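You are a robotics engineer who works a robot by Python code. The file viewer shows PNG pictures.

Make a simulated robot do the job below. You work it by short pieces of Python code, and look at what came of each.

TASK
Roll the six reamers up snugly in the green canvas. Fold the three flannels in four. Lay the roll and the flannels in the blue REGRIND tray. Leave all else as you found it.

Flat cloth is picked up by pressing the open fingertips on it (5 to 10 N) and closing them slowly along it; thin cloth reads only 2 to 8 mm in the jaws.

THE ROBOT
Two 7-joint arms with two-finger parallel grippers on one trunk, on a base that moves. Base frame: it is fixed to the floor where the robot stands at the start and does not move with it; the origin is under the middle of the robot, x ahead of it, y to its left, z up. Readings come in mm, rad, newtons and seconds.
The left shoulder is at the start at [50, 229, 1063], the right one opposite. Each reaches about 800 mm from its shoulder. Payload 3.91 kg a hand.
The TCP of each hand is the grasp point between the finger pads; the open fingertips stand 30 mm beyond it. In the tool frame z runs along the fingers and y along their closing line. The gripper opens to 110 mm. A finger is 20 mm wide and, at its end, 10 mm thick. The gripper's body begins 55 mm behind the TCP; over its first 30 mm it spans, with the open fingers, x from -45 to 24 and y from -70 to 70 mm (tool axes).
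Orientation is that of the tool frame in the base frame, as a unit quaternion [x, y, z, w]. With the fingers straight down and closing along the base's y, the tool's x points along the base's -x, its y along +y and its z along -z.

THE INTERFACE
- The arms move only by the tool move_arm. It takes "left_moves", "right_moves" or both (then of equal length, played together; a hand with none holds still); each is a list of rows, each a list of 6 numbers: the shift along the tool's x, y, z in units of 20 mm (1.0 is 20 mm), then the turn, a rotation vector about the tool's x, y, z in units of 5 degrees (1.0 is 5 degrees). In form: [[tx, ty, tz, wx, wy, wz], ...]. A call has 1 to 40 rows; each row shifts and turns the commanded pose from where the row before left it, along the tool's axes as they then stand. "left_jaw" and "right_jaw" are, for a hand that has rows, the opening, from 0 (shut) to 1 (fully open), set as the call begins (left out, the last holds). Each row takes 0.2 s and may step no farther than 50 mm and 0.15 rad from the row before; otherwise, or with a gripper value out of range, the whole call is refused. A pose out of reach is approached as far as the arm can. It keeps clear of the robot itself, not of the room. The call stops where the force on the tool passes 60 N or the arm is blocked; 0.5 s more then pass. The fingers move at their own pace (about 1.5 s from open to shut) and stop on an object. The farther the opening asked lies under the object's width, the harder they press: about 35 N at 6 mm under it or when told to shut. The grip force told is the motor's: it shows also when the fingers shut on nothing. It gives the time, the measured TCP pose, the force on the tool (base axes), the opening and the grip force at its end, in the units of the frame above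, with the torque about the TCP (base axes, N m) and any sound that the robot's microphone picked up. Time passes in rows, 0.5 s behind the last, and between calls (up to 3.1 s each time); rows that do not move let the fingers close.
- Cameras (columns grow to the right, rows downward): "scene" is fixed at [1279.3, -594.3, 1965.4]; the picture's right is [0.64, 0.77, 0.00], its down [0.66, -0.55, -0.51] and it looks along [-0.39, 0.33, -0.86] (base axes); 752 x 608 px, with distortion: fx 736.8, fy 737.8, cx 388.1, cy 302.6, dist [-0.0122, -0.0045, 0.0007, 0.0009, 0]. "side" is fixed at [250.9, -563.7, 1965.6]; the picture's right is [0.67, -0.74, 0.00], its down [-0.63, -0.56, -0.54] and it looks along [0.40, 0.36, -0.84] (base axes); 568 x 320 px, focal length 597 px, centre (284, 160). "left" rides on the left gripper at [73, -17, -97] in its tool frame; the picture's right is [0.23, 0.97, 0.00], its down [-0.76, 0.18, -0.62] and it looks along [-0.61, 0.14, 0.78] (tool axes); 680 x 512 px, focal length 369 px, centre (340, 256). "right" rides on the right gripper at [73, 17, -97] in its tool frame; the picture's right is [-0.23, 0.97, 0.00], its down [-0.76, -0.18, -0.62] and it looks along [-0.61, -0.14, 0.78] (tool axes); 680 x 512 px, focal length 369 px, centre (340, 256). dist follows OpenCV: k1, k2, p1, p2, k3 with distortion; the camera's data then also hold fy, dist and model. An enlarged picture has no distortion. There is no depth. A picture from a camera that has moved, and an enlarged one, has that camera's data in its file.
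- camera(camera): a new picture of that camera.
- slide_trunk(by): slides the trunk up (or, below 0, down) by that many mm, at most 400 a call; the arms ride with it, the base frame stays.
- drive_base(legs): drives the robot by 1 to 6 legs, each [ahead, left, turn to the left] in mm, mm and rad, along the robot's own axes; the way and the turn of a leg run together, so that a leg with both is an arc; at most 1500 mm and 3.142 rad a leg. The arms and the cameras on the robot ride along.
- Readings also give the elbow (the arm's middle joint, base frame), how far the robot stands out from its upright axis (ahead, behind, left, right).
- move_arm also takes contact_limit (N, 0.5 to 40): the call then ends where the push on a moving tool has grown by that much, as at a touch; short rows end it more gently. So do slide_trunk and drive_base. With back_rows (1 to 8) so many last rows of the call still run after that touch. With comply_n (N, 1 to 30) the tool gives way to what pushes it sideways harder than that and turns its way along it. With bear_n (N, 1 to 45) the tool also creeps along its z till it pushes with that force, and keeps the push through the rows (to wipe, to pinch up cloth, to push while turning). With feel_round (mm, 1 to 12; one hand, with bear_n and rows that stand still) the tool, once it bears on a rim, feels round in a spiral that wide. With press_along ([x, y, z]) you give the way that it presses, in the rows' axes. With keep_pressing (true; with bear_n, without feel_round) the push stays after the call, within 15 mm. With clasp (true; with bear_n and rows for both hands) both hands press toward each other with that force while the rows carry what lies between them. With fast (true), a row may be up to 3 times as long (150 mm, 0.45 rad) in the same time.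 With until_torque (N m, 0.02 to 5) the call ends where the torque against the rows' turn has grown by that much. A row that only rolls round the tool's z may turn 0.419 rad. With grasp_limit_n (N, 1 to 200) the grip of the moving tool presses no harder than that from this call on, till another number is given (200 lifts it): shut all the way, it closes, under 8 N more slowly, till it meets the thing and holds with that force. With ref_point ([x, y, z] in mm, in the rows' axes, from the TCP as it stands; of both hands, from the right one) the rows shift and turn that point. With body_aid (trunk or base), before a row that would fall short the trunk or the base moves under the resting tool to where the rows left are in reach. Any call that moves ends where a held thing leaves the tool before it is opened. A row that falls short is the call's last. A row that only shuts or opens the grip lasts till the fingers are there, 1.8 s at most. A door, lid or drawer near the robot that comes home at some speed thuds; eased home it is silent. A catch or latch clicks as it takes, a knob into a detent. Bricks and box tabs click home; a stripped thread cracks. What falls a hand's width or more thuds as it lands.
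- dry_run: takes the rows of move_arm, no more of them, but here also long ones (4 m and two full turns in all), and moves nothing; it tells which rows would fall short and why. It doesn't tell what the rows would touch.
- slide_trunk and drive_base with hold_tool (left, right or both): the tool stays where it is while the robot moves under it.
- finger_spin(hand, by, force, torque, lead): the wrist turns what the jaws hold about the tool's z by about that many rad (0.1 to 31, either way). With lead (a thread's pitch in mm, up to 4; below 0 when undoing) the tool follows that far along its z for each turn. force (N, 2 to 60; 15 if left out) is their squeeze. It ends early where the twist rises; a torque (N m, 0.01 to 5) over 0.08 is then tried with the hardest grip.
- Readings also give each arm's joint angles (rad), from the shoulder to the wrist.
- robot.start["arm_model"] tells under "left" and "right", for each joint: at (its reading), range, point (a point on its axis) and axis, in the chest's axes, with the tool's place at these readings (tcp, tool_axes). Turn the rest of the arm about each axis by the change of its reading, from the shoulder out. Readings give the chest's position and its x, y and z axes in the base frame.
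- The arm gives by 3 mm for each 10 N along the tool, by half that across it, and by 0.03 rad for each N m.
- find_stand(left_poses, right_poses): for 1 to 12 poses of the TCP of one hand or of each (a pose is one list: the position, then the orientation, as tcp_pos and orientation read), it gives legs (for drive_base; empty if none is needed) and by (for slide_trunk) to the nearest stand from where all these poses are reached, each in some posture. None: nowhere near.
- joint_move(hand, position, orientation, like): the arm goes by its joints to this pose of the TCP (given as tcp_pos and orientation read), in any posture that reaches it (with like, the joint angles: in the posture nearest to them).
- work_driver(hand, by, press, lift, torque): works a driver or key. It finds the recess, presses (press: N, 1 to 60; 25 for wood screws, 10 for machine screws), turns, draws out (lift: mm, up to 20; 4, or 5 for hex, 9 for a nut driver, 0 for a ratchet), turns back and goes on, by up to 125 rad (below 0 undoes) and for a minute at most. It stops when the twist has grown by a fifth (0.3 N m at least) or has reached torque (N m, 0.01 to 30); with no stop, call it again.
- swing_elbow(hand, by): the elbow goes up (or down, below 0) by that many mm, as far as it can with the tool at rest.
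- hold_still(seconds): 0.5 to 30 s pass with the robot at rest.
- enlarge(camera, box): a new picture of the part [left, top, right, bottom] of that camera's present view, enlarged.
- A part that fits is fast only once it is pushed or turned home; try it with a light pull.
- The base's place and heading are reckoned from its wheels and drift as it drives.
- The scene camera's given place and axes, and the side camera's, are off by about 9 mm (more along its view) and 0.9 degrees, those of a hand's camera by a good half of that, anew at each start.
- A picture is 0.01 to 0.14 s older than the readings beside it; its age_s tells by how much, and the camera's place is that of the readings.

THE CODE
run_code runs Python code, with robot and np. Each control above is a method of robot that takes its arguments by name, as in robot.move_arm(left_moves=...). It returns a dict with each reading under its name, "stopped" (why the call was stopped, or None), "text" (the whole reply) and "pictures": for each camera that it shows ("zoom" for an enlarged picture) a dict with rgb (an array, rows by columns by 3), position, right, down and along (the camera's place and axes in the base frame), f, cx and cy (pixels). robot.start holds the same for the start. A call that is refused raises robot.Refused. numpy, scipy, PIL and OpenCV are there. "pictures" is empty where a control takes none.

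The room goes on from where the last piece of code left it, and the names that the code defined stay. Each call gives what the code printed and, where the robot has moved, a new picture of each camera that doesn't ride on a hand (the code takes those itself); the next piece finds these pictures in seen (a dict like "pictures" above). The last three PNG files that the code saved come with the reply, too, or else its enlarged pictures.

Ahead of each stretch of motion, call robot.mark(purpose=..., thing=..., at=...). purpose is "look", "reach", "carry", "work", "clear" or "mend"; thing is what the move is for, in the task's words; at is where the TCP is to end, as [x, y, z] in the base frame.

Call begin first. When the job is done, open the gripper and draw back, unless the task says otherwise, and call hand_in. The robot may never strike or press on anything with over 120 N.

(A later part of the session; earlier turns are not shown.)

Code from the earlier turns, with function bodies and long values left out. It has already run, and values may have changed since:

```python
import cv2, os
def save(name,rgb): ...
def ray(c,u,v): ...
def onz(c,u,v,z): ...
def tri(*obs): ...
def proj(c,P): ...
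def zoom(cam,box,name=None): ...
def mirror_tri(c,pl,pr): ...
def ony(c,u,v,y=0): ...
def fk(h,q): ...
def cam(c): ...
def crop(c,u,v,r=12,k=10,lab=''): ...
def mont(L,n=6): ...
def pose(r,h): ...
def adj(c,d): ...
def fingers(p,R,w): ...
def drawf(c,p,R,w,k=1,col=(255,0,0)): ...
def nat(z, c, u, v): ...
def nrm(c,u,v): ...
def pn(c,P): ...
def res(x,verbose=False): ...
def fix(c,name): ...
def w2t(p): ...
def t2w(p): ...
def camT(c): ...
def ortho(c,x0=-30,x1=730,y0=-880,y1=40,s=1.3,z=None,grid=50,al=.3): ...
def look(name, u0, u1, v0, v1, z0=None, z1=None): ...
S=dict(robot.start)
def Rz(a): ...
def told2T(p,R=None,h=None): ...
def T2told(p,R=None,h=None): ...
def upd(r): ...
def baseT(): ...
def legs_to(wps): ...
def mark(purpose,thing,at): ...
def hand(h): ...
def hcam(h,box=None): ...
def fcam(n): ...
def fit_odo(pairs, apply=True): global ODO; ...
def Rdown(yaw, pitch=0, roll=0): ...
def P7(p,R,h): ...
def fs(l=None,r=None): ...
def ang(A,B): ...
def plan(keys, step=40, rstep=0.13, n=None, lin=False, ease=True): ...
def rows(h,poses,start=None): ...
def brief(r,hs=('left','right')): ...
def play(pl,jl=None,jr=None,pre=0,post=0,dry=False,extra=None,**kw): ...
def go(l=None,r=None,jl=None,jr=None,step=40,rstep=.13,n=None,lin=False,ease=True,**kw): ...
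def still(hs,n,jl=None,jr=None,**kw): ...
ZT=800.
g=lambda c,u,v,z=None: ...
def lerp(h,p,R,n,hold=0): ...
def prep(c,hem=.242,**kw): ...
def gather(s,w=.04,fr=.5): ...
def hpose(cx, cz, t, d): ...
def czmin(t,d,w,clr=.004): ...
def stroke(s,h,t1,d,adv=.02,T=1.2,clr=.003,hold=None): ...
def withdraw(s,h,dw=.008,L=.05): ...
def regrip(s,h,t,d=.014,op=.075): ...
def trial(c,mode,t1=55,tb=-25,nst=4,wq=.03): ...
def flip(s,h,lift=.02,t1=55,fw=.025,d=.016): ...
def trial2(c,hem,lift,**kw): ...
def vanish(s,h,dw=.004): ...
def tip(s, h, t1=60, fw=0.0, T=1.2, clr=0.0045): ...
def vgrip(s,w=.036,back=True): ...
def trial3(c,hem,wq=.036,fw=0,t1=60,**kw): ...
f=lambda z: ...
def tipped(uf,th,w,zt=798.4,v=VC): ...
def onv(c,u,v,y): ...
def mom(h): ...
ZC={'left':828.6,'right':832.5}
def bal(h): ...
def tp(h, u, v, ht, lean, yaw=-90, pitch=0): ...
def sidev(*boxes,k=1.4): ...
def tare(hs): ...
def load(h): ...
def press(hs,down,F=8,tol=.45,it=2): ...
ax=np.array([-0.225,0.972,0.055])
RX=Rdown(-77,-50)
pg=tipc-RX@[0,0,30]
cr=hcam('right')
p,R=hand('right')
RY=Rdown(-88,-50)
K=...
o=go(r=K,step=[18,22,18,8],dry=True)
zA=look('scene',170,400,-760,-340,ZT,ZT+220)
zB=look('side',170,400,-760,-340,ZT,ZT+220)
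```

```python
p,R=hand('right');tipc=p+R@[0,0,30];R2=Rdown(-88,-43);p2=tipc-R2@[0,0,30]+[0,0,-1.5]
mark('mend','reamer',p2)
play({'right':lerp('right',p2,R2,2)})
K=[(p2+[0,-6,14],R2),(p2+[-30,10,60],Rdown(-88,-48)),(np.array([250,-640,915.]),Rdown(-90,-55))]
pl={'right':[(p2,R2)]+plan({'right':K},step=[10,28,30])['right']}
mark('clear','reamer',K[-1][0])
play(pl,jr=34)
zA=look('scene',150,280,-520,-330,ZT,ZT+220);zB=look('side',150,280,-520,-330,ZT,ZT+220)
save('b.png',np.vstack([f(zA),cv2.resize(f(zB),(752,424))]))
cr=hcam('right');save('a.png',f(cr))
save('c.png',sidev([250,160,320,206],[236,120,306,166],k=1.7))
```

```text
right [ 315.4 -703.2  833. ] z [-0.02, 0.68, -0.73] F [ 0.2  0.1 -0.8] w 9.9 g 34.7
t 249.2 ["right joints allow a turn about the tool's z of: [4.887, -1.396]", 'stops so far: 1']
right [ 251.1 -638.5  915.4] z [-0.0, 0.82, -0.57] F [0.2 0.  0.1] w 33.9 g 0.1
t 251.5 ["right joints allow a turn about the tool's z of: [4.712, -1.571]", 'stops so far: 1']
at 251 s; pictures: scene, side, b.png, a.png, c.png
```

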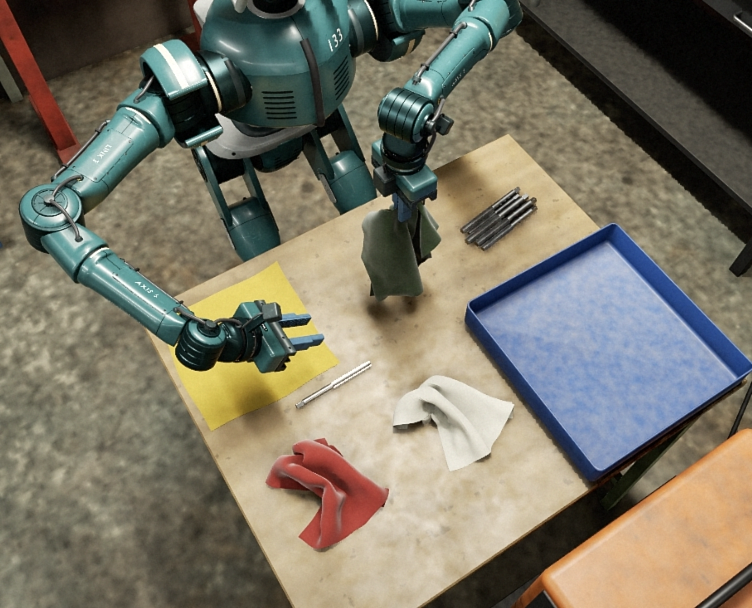

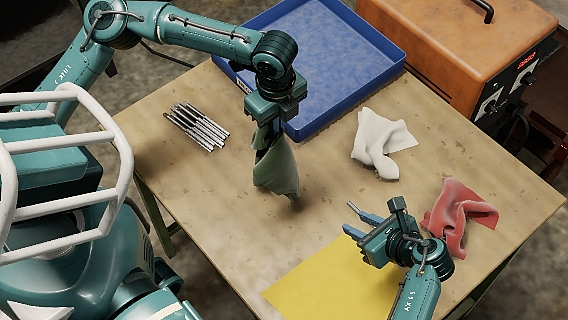

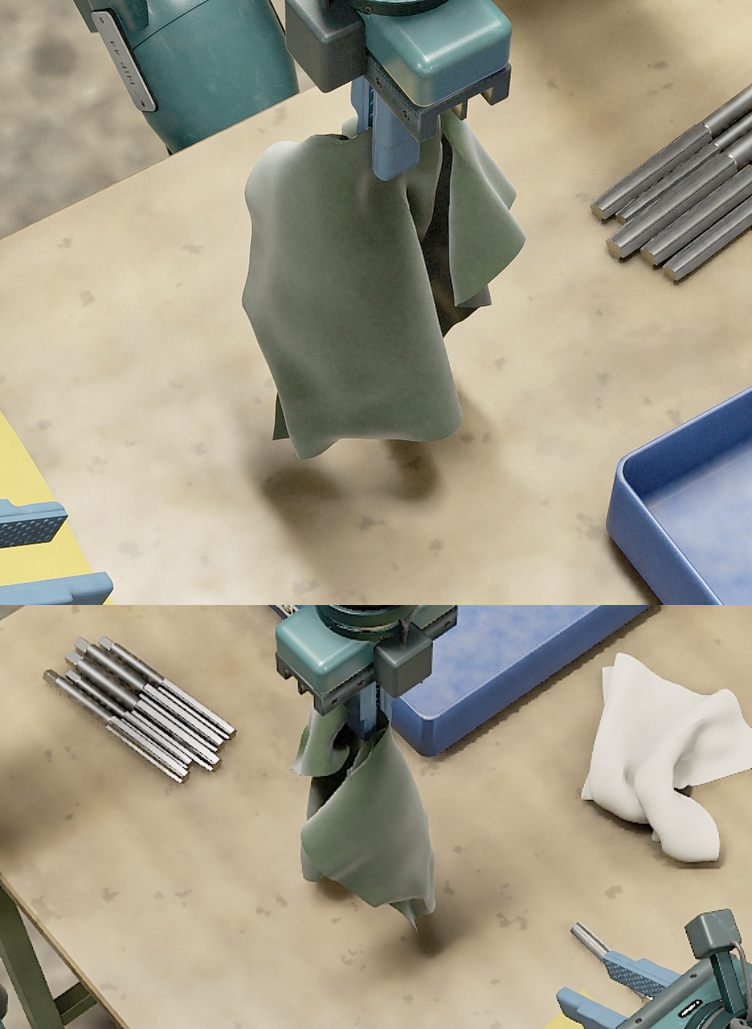

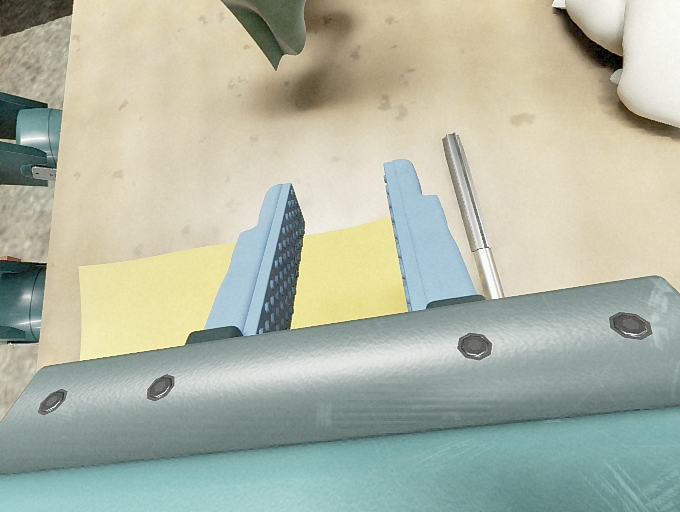

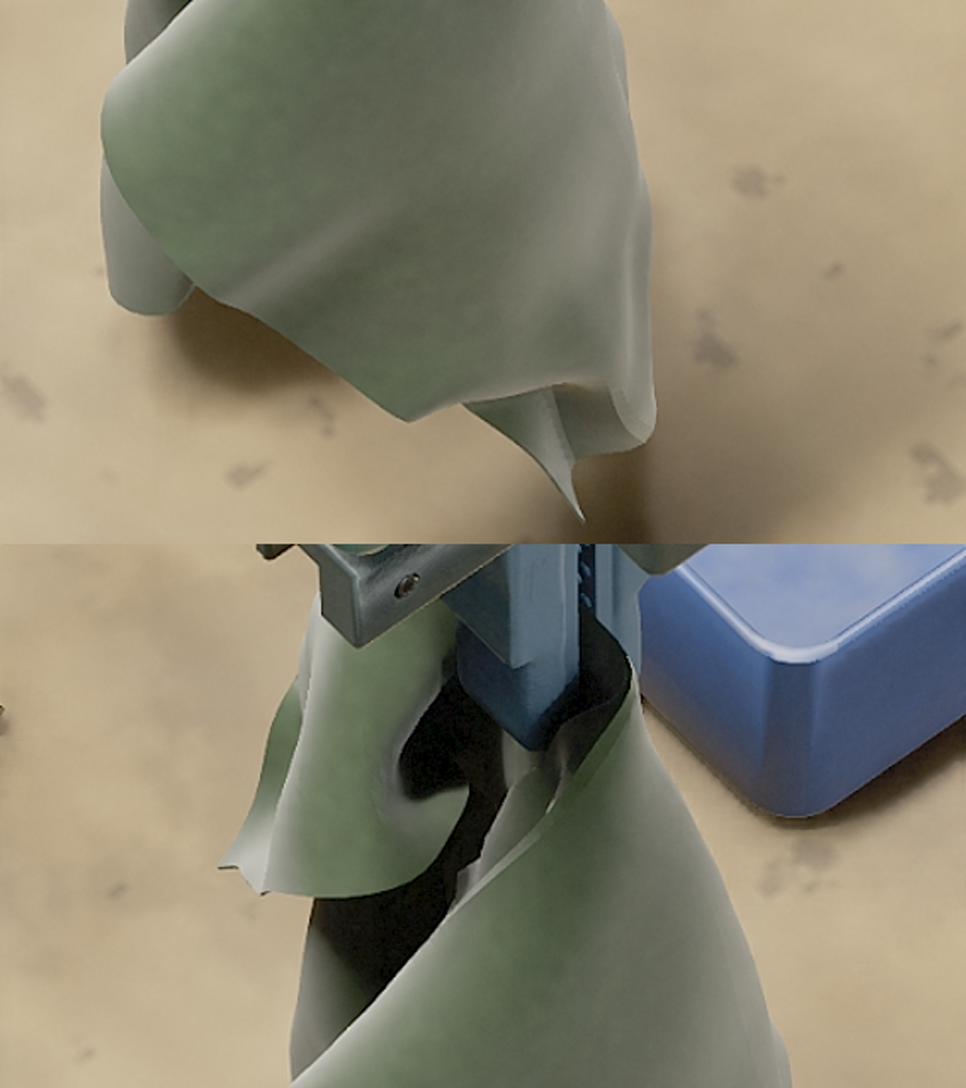

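```python
zB=camT(fix(zoom('side',[250,160,320,206]),'side'))
q,res=tri((zA,273,440),(zB,583/1.7,520/1.7),(cr,276,70));print(q,res)
q2,res=tri((zA,305,460),(zB,645/1.7,443/1.7),(cr,298,54));print(q2,res)
save('a.png',f(hcam('right',[200,0,360,120])))
```

```text
[ 208.8 -480.6  832.7] [1.1, 0.6, 1.1]
[ 227.2 -474.6  833.9] [2.1, 1.7, 2.5]
at 251 s; pictures: a.png
```

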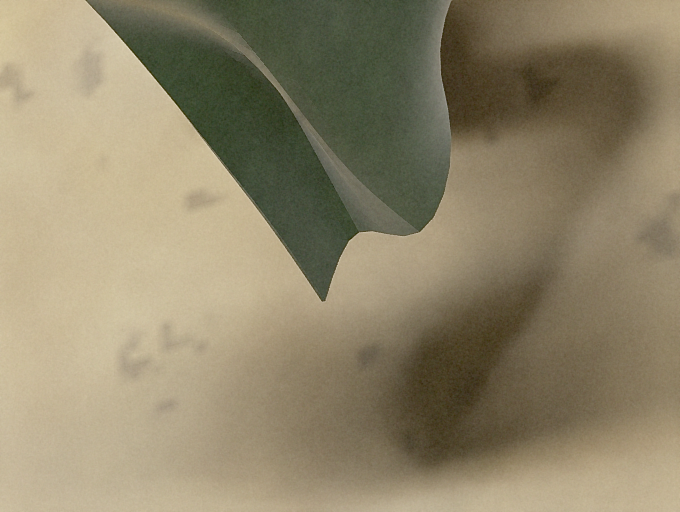

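```python
RG=Rdown(-90,-55);tipc=np.array([204,-465,831.]);pg=tipc-RG@[0,0,30]
K=[(pg+[3,-55,14],RG),(pg,RG)]
o=go(r=K,step=[34,18],dry=True)
if 'every row' in o['text']:
    mark('mend','green canvas',pg)
    go(r=K,step=[34,18],jr=30)
    still(['right'],2,jr=0)
zA=look('scene',150,280,-520,-400,ZT,ZT+100);zB=look('side',150,280,-520,-400,ZT,ZT+100)
save('b.png',np.vstack([f(zA),cv2.resize(f(zB),(752,424))]))
cr=hcam('right');save('a.png',f(cr))
```

```text
8 rows: every row is in reach
right [ 204.1 -489.7  848.4] z [0.0, 0.82, -0.58] F [ 0.  -0.1  0.2] w 30.0 g 0.0
t 253.4 ["right joints allow a turn about the tool's z of: [5.061, -1.92]", 'stops so far: 1']
right [ 204.2 -490.2  848.4] z [0.0, 0.82, -0.57] F [0.1 0.2 0.1] w 0.6 g 35.7
t 254.5 ["right joints allow a turn about the tool's z of: [5.061, -1.92]", 'stops so far: 1']
at 256 s; pictures: scene, side, b.png, a.png
```

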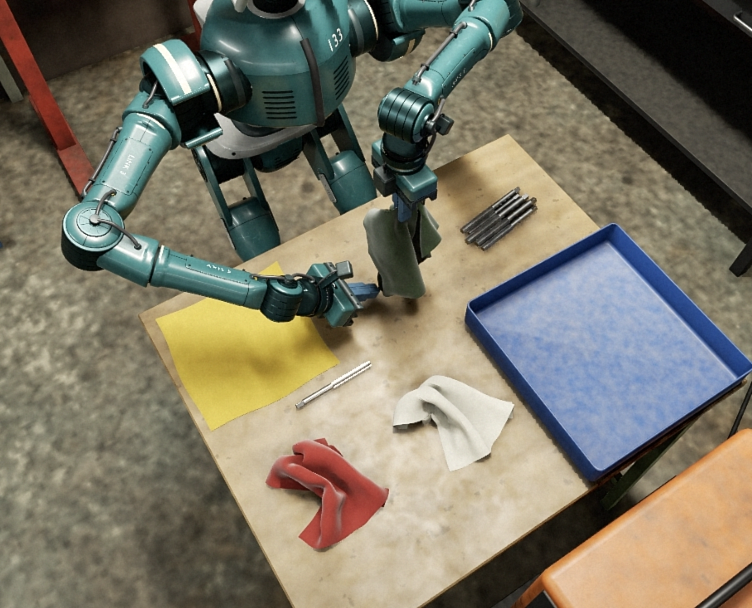

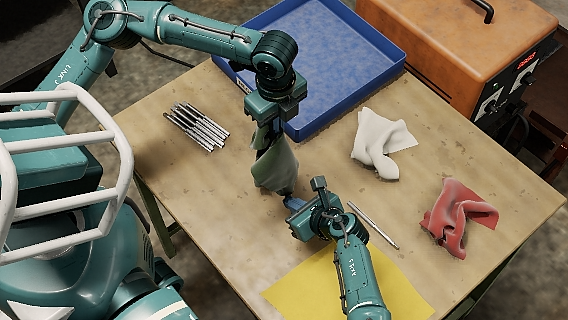

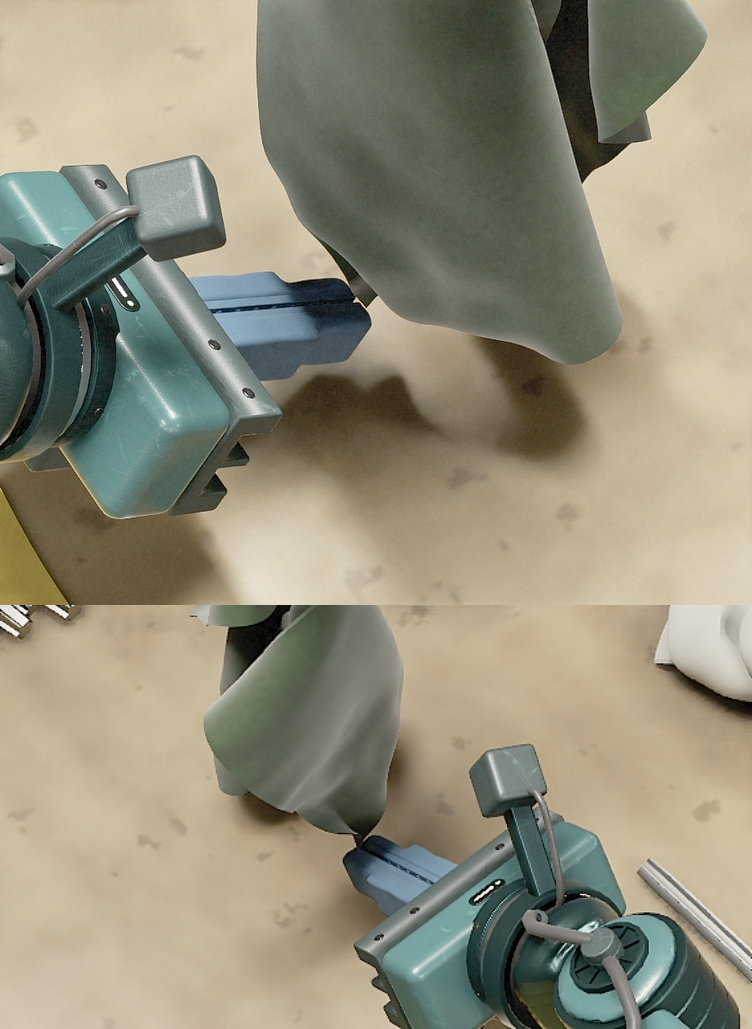

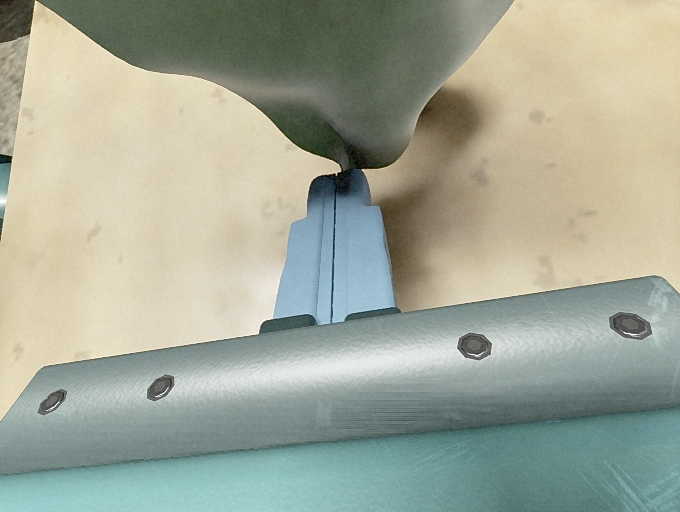

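```python
p,R=hand('right')
play({'right':lerp('right',p+[8,0,0],R,3,hold=1)},jr=68)
zA=look('scene',150,280,-520,-400,ZT,ZT+100);zB=look('side',150,280,-520,-400,ZT,ZT+100)
save('b.png',np.vstack([f(zA),cv2.resize(f(zB),(752,424))]))
cr=hcam('right');save('a.png',f(cr))
```

```text
right [ 213.  -490.   848.4] z [0.0, 0.82, -0.58] F [-0.1  0.2  0.3] w 67.5 g 0.1
t 257.6 ["right joints allow a turn about the tool's z of: [5.061, -1.92]", 'stops so far: 1']
at 259 s; pictures: scene, side, b.png, a.png
```

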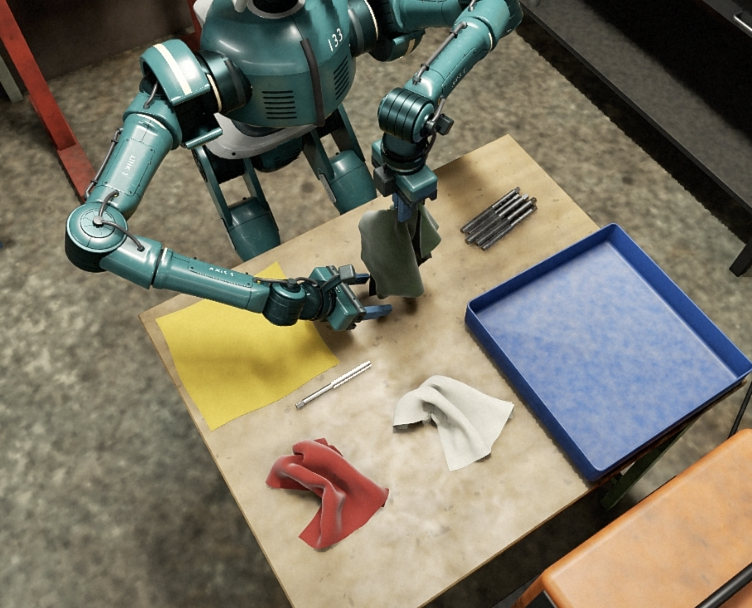

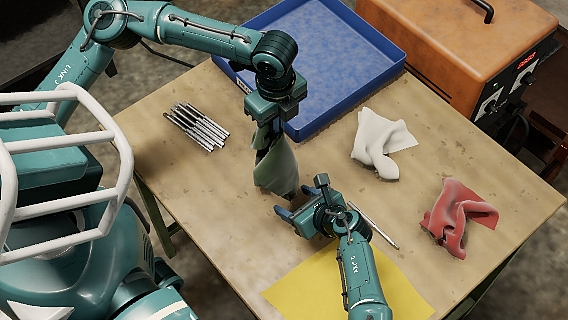

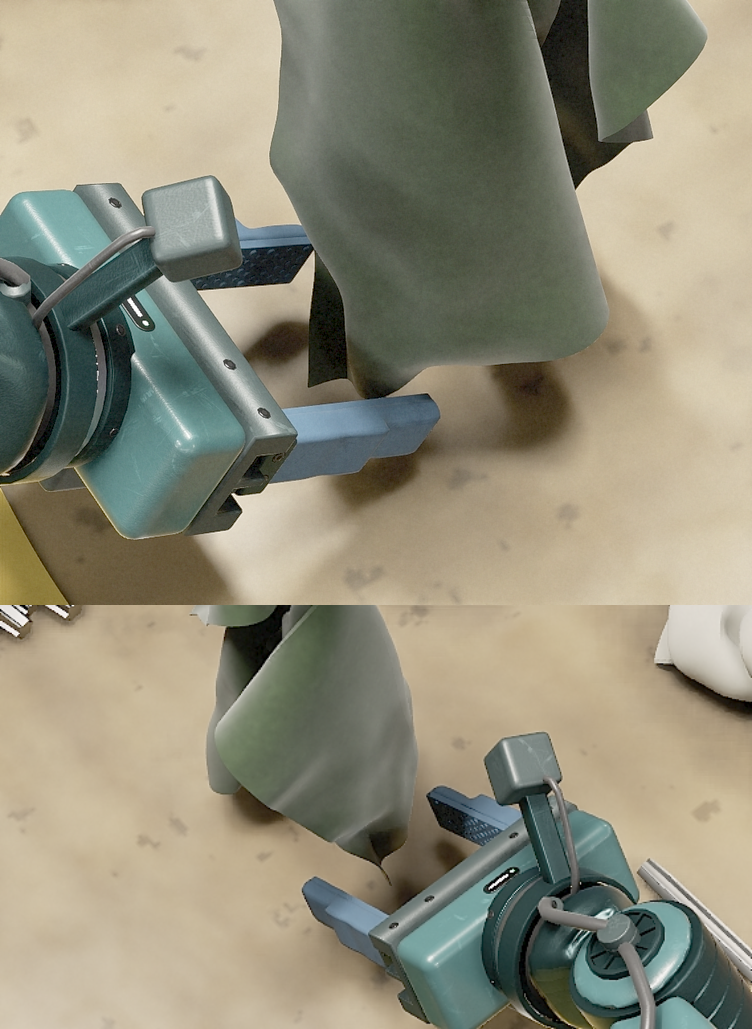

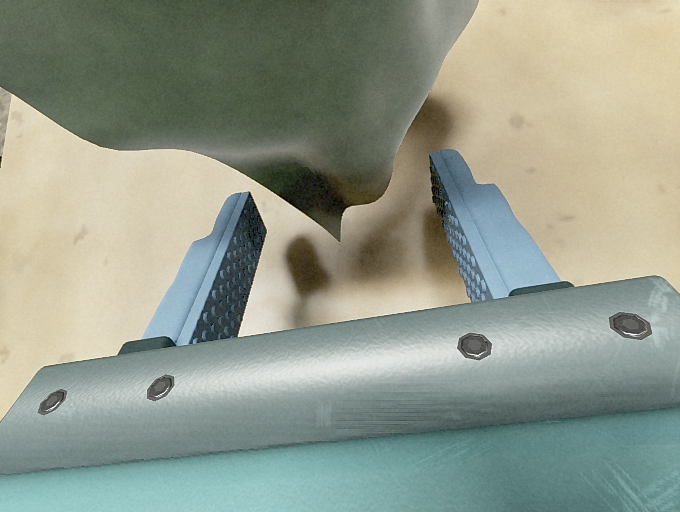

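```python
p,R=hand('right')
play({'right':lerp('right',p+[0,3,4],R,2,hold=3)},jr=0)
zA=look('scene',150,280,-520,-400,ZT,ZT+100);zB=look('side',150,280,-520,-400,ZT,ZT+100)
save('b.png',np.vstack([f(zA),cv2.resize(f(zB),(752,424))]))
cr=hcam('right');save('a.png',f(cr))
```

```text
right [ 211.9 -487.3  852.8] z [0.0, 0.82, -0.57] F [ 0.  -0.1  0.1] w 2.1 g 35.0
t 260.5 ["right joints allow a turn about the tool's z of: [4.887, -1.92]", 'stops so far: 1']
at 261 s; pictures: scene, side, b.png, a.png
```

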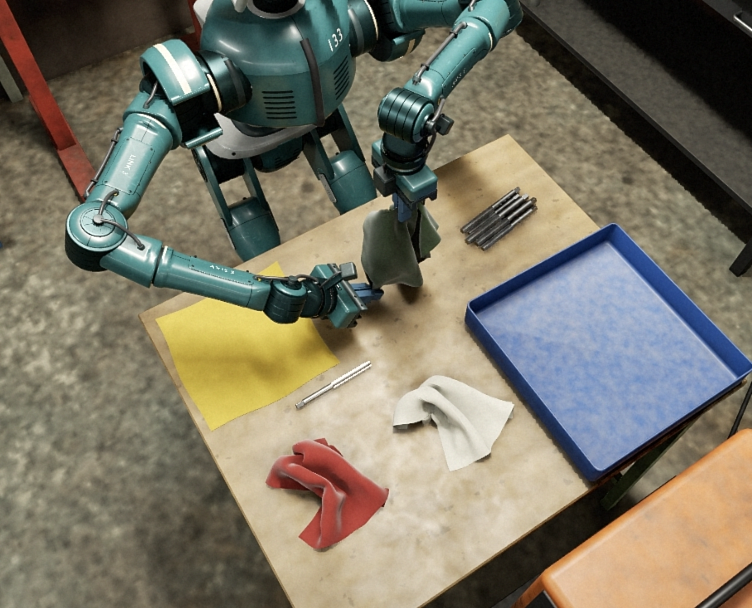

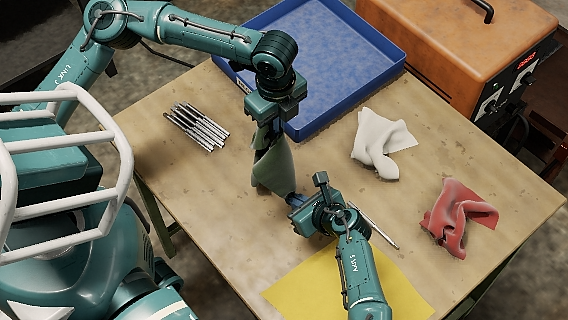

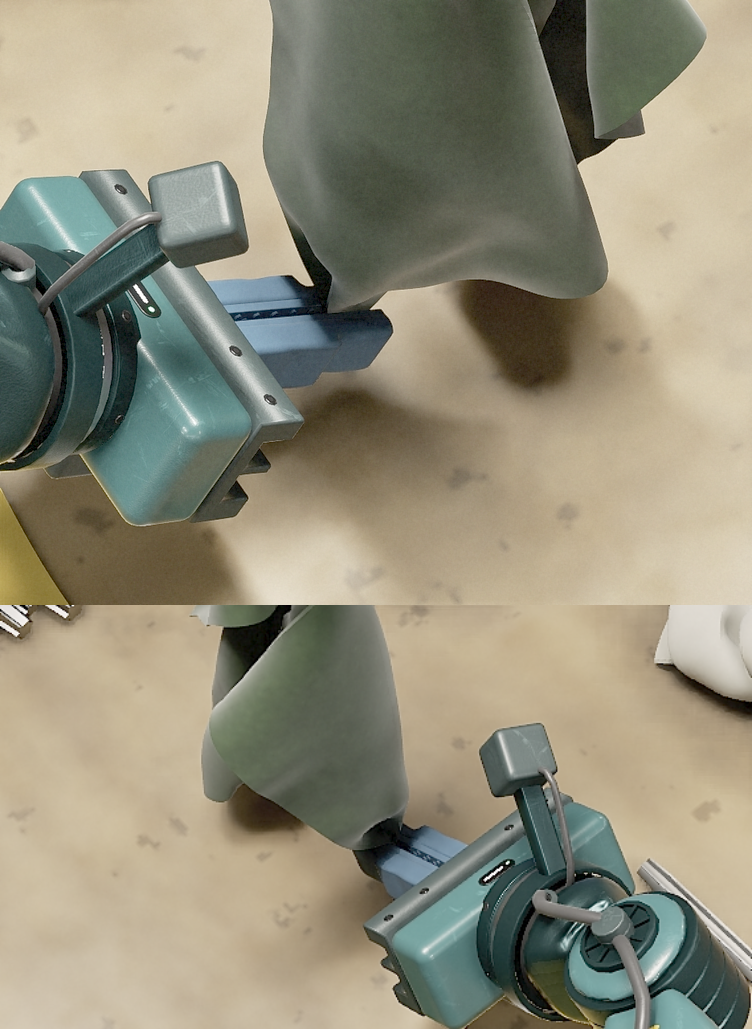

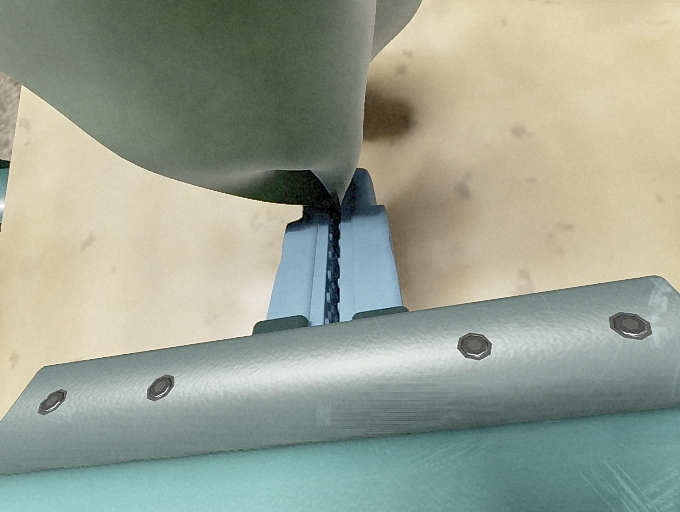

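```python
def tq(h,u,v,ht,R): return (np.array([u,v,ZC[h]-30+ht])-R@[0,0,30],R)
RR_=Rdown(-90,-45);RL_=Rdown(-90,45)
Kr=[tq('right',212,-520,110,Rdown(-90,-52)),tq('right',212,-545,215,Rdown(-90,-48))]
Kl=[tp('left',220,-400,225,0),tq('left',220,-365,205,Rdown(-90,10))]
Kr2=[tq('right',212,-540,320,RR_),tq('right',212,-525,410,RR_)]
Kl2=[tq('left',216,-335,195,Rdown(-90,28)),tq('left',212,-345,160,RL_)]
o=go(l=Kl+Kl2,r=Kr+Kr2,dry=True)
if 'every row' in o['text']:
    mark('mend','green canvas',Kr2[-1][0])
    go(l=Kl,r=Kr,step=35)
    go(l=Kl2,r=Kr2,jl=66,step=32,pre=1)
zA=look('scene',130,300,-620,-430,ZT,ZT+400);zB=look('side',130,300,-620,-430,ZT,ZT+300)
save('b.png',np.vstack([f(zA),cv2.resize(f(zB),(752,424))]))
cl=hcam('left');save('a.png',f(cl))
```

```text
12 rows: every row is in reach
left [ 220.2 -360.8 1033.6] z [-0.01, -0.17, -0.99] F [ 0.2 -1.3  0.4] w 2.1 g 34.7
right [ 211.3 -567.5 1036.7] z [0.0, 0.74, -0.67] F [ 0.4  1.2 -0.3] w 2.1 g 34.1
t 263.1 ["left joints allow a turn about the tool's z of: [2.618, -3.84]", "right joints allow a turn about the tool's z of: [4.363, -2.094]", 'stops so far: 1']
left [ 212.  -322.7  979.4] z [0.0, -0.71, -0.71] F [ 0.4 -0.2  0.3] w 66.3 g 0.0
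right [ 212.1 -546.9 1234.3] z [-0.0, 0.71, -0.71] F [-0.   0.3  0. ] w 2.1 g 35.2
t 266.3 ["left joints allow a turn about the tool's z of: [2.269, -4.189]", "right joints allow a turn about the tool's z of: [4.189, -2.443]", 'stops so far: 1']
at 268 s; pictures: scene, side, b.png, a.png
```

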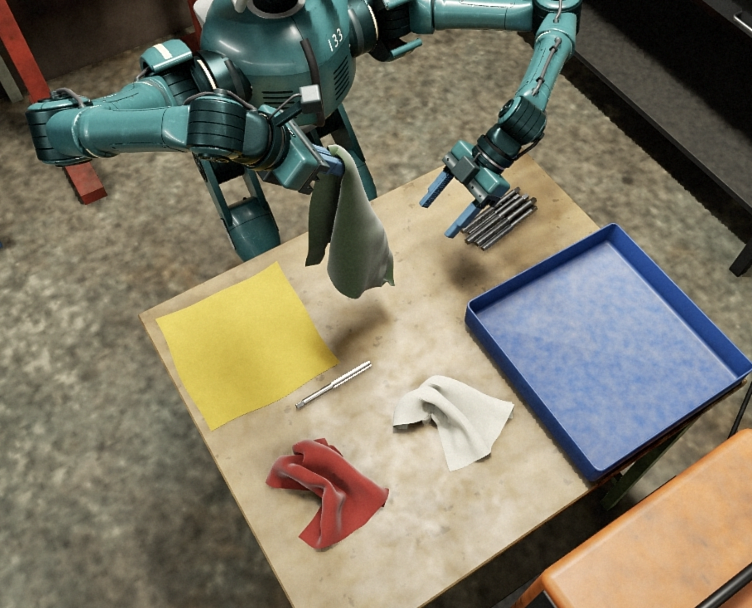

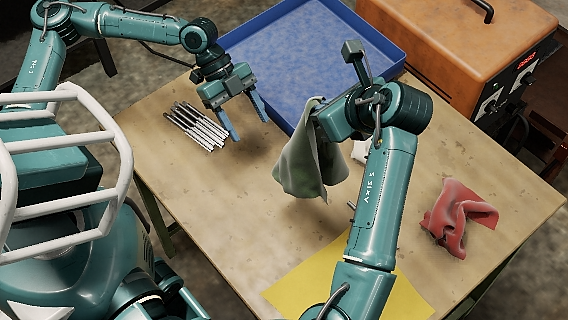

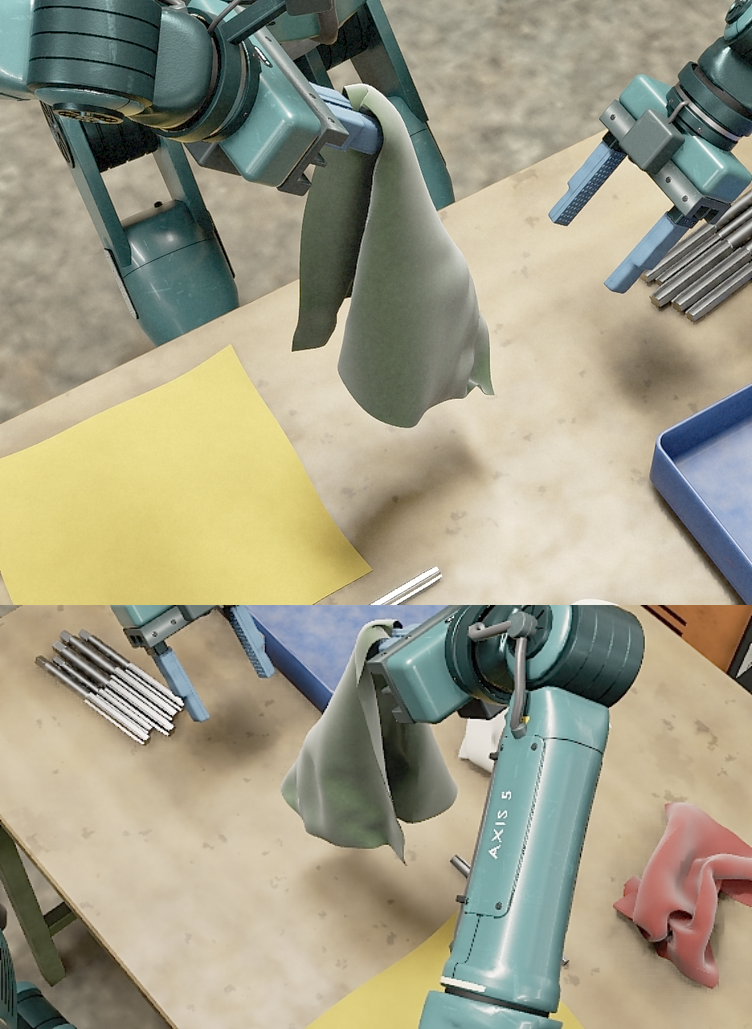

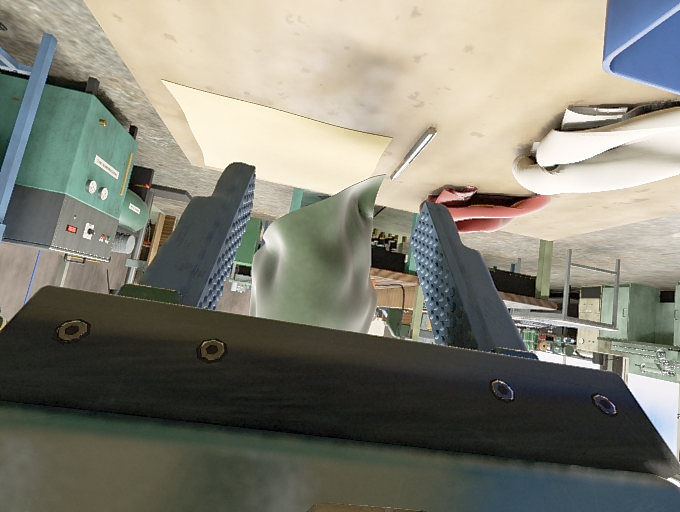

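```python
k_=752/568
qa,res=tri((zA,293,350),(zB,405/k_,258/k_));print(qa,res)
qb,res=tri((zA,493,393),(cl,385,175));print(qb,res)
tipr=hand('right')[0]+hand('right')[1]@[0,0,20];print(tipr,np.linalg.norm(qa-tipr),np.linalg.norm(qb-tipr))
z1=camT(fix(zoom('scene',[295,215,375,305]),'scene'));z2=camT(fix(zoom('side',[280,150,355,210]),'side'))
save('b.png',np.vstack([f(z1),cv2.resize(f(z2),(752,424))]))
```

```text
[ 194.2 -590.  1002.2] [0.5, 0.5]
[ 250.2 -452.4  901.4] [3.7, 3.7]
[ 212.1 -532.8 1220.1] 226.04981720875358 330.8874333614666
at 270 s; pictures: b.png
```

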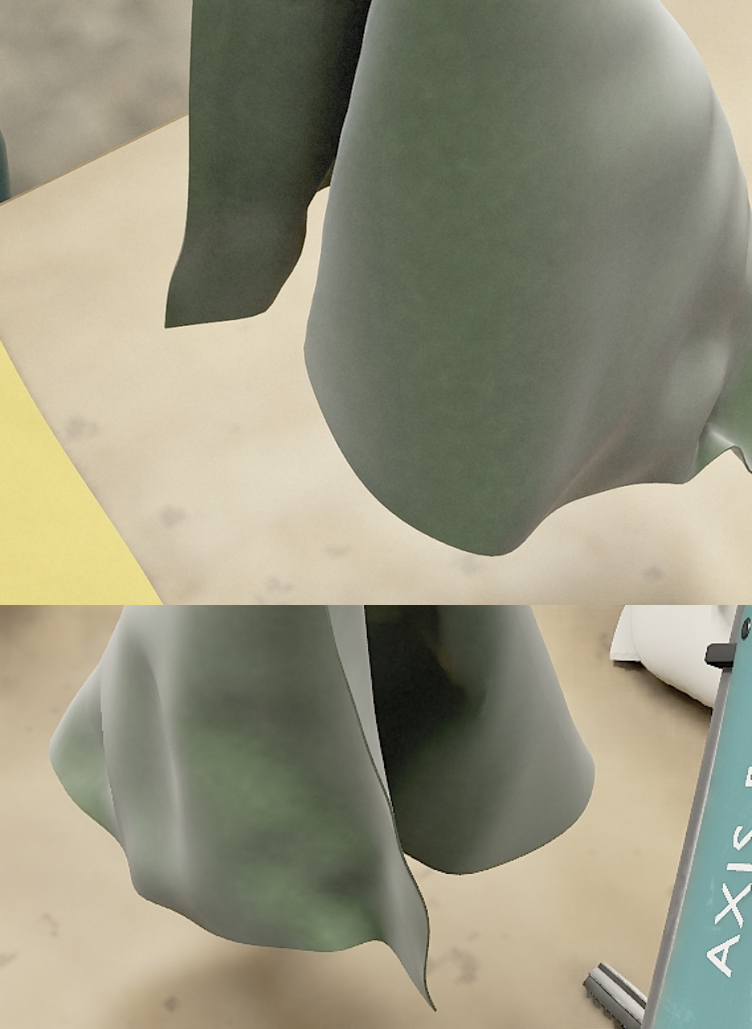

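```python
Kr=[tq('right',240,-505,385,Rdown(-195,-25))]
Kl=[tq('left',120,-375,175,Rdown(-45,50))]
o=go(l=Kl,r=Kr,dry=True,rstep=.145)
if 'every row' in o['text']:
    mark('mend','green canvas',Kr[-1][0])
    go(l=Kl,r=Kr,rstep=.145)
zA=look('scene',110,320,-600,-380,ZT+50,ZT+400);zB=look('side',110,320,-600,-380,ZT+50,ZT+300)
save('b.png',np.vstack([f(zA),cv2.resize(f(zB),(752,424))]))
cl=hcam('left');save('a.png',f(cl))
```

```text
15 rows: left hand would fall short: row 15 (row 15: joint 4 at its end (1 is at the shoulder); short by 4.0 mm and 0.017 rad; the last pose is in reach with the trunk moved by -50.0 mm; with body_aid the robot looks for a place from which the rows are in reach)
at 270 s; pictures: scene, side, b.png, a.png
```

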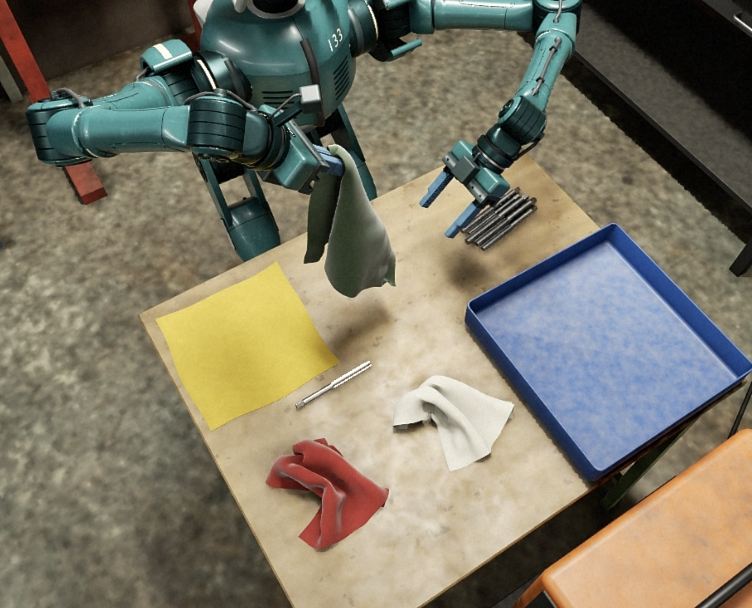

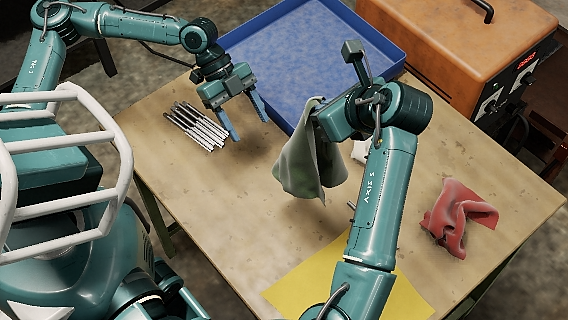

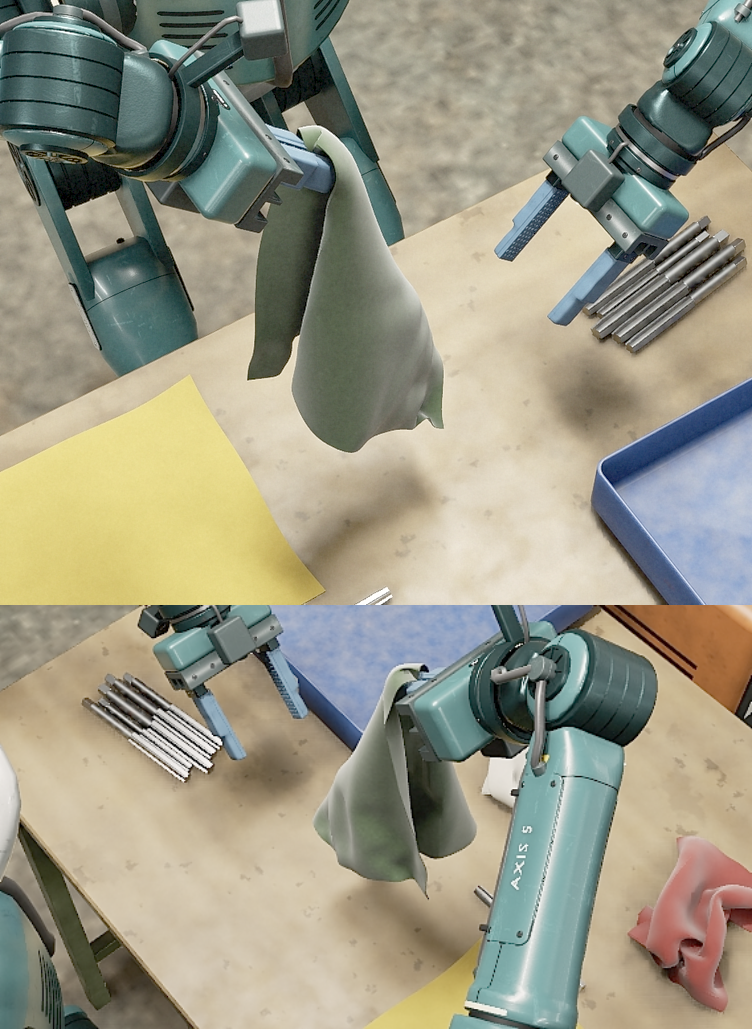

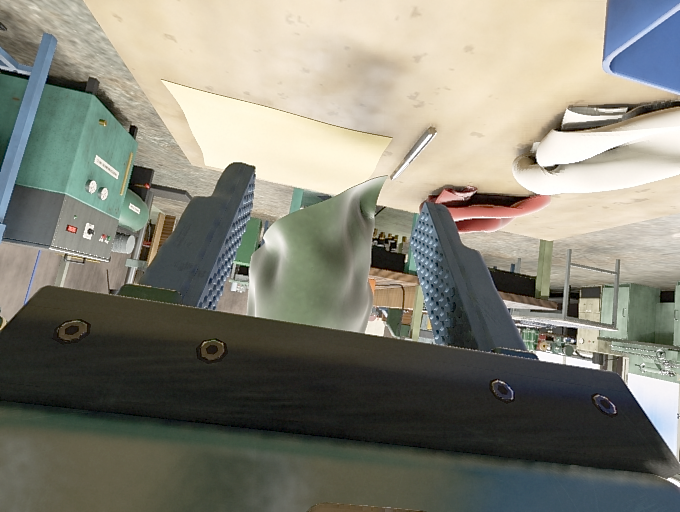

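```python
Kr=[tq('right',262,-505,385,Rdown(-200,-25))]
Kl=[tq('left',160,-375,175,Rdown(-52,50))]
o=go(l=Kl,r=Kr,dry=True,rstep=.145)
if 'every row' in o['text']:
    mark('mend','green canvas',Kr[-1][0])
    go(l=Kl,r=Kr,rstep=.145)
zA=look('scene',130,340,-600,-380,ZT+50,ZT+400);zB=look('side',130,340,-600,-380,ZT+50,ZT+300)
save('b.png',np.vstack([f(zA),cv2.resize(f(zB),(752,424))]))
cl=hcam('left');save('a.png',f(cl))
```

```text
16 rows: every row is in reach
left [ 145.8 -357.   992.4] z [0.47, -0.61, -0.64] F [ 0.5 -0.3  0.1] w 66.3 g 0.0
right [ 250.3 -500.9 1214. ] z [0.4, -0.14, -0.91] F [-0.   0.1 -0.2] w 2.1 g 35.1
t 273.2 ["left joints allow a turn about the tool's z of: [4.887, -2.269]", "right joints allow a turn about the tool's z of: [1.92, -4.189]", 'stops so far: 1']
at 275 s; pictures: scene, side, b.png, a.png
```

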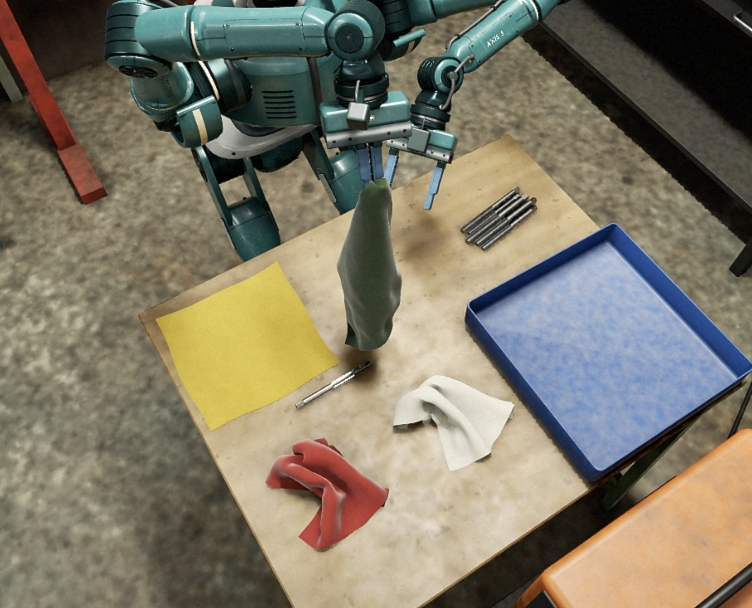

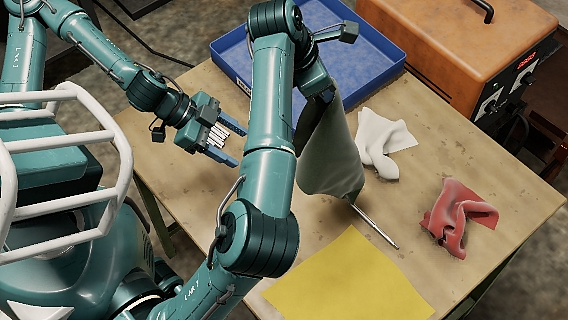

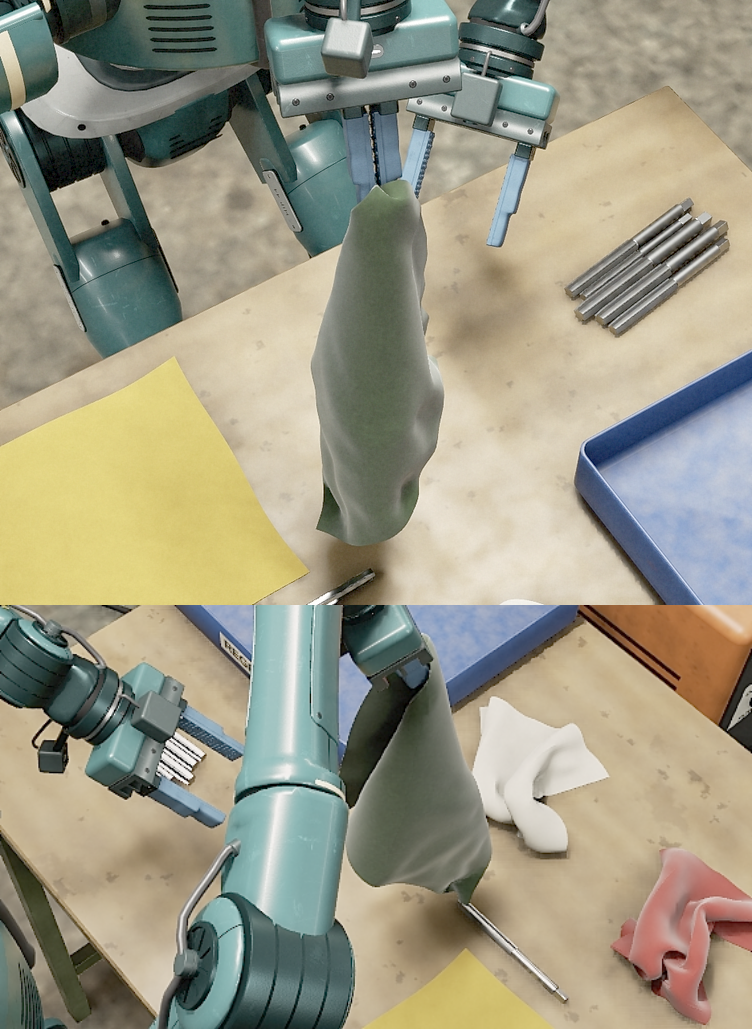

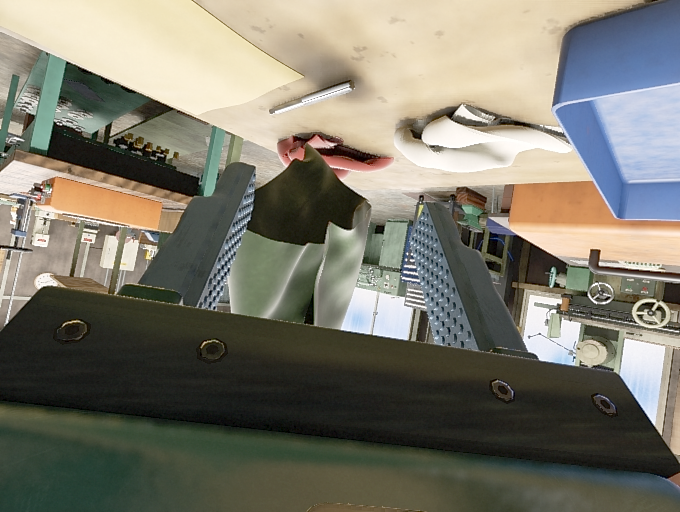

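```python
zl=hcam('left',[190,120,450,340]);save('a.png',cv2.resize(f(zl)[::-1,::-1],None,fx=1.6,fy=1.6,interpolation=cv2.INTER_CUBIC).clip(0,255))
z1=camT(fix(zoom('scene',[335,190,425,320]),'scene'));z2=camT(fix(zoom('side',[270,100,380,210]),'side'))
save('b.png',f(z1));save('c.png',cv2.resize(f(z2),None,fx=2,fy=2,interpolation=cv2.INTER_CUBIC).clip(0,255))
print(zl['position'],zl['rgb'].shape)
```

```text
[  55.9 -269.6  998.2] (512, 680, 3)
at 276 s; pictures: a.png, b.png, c.png
```

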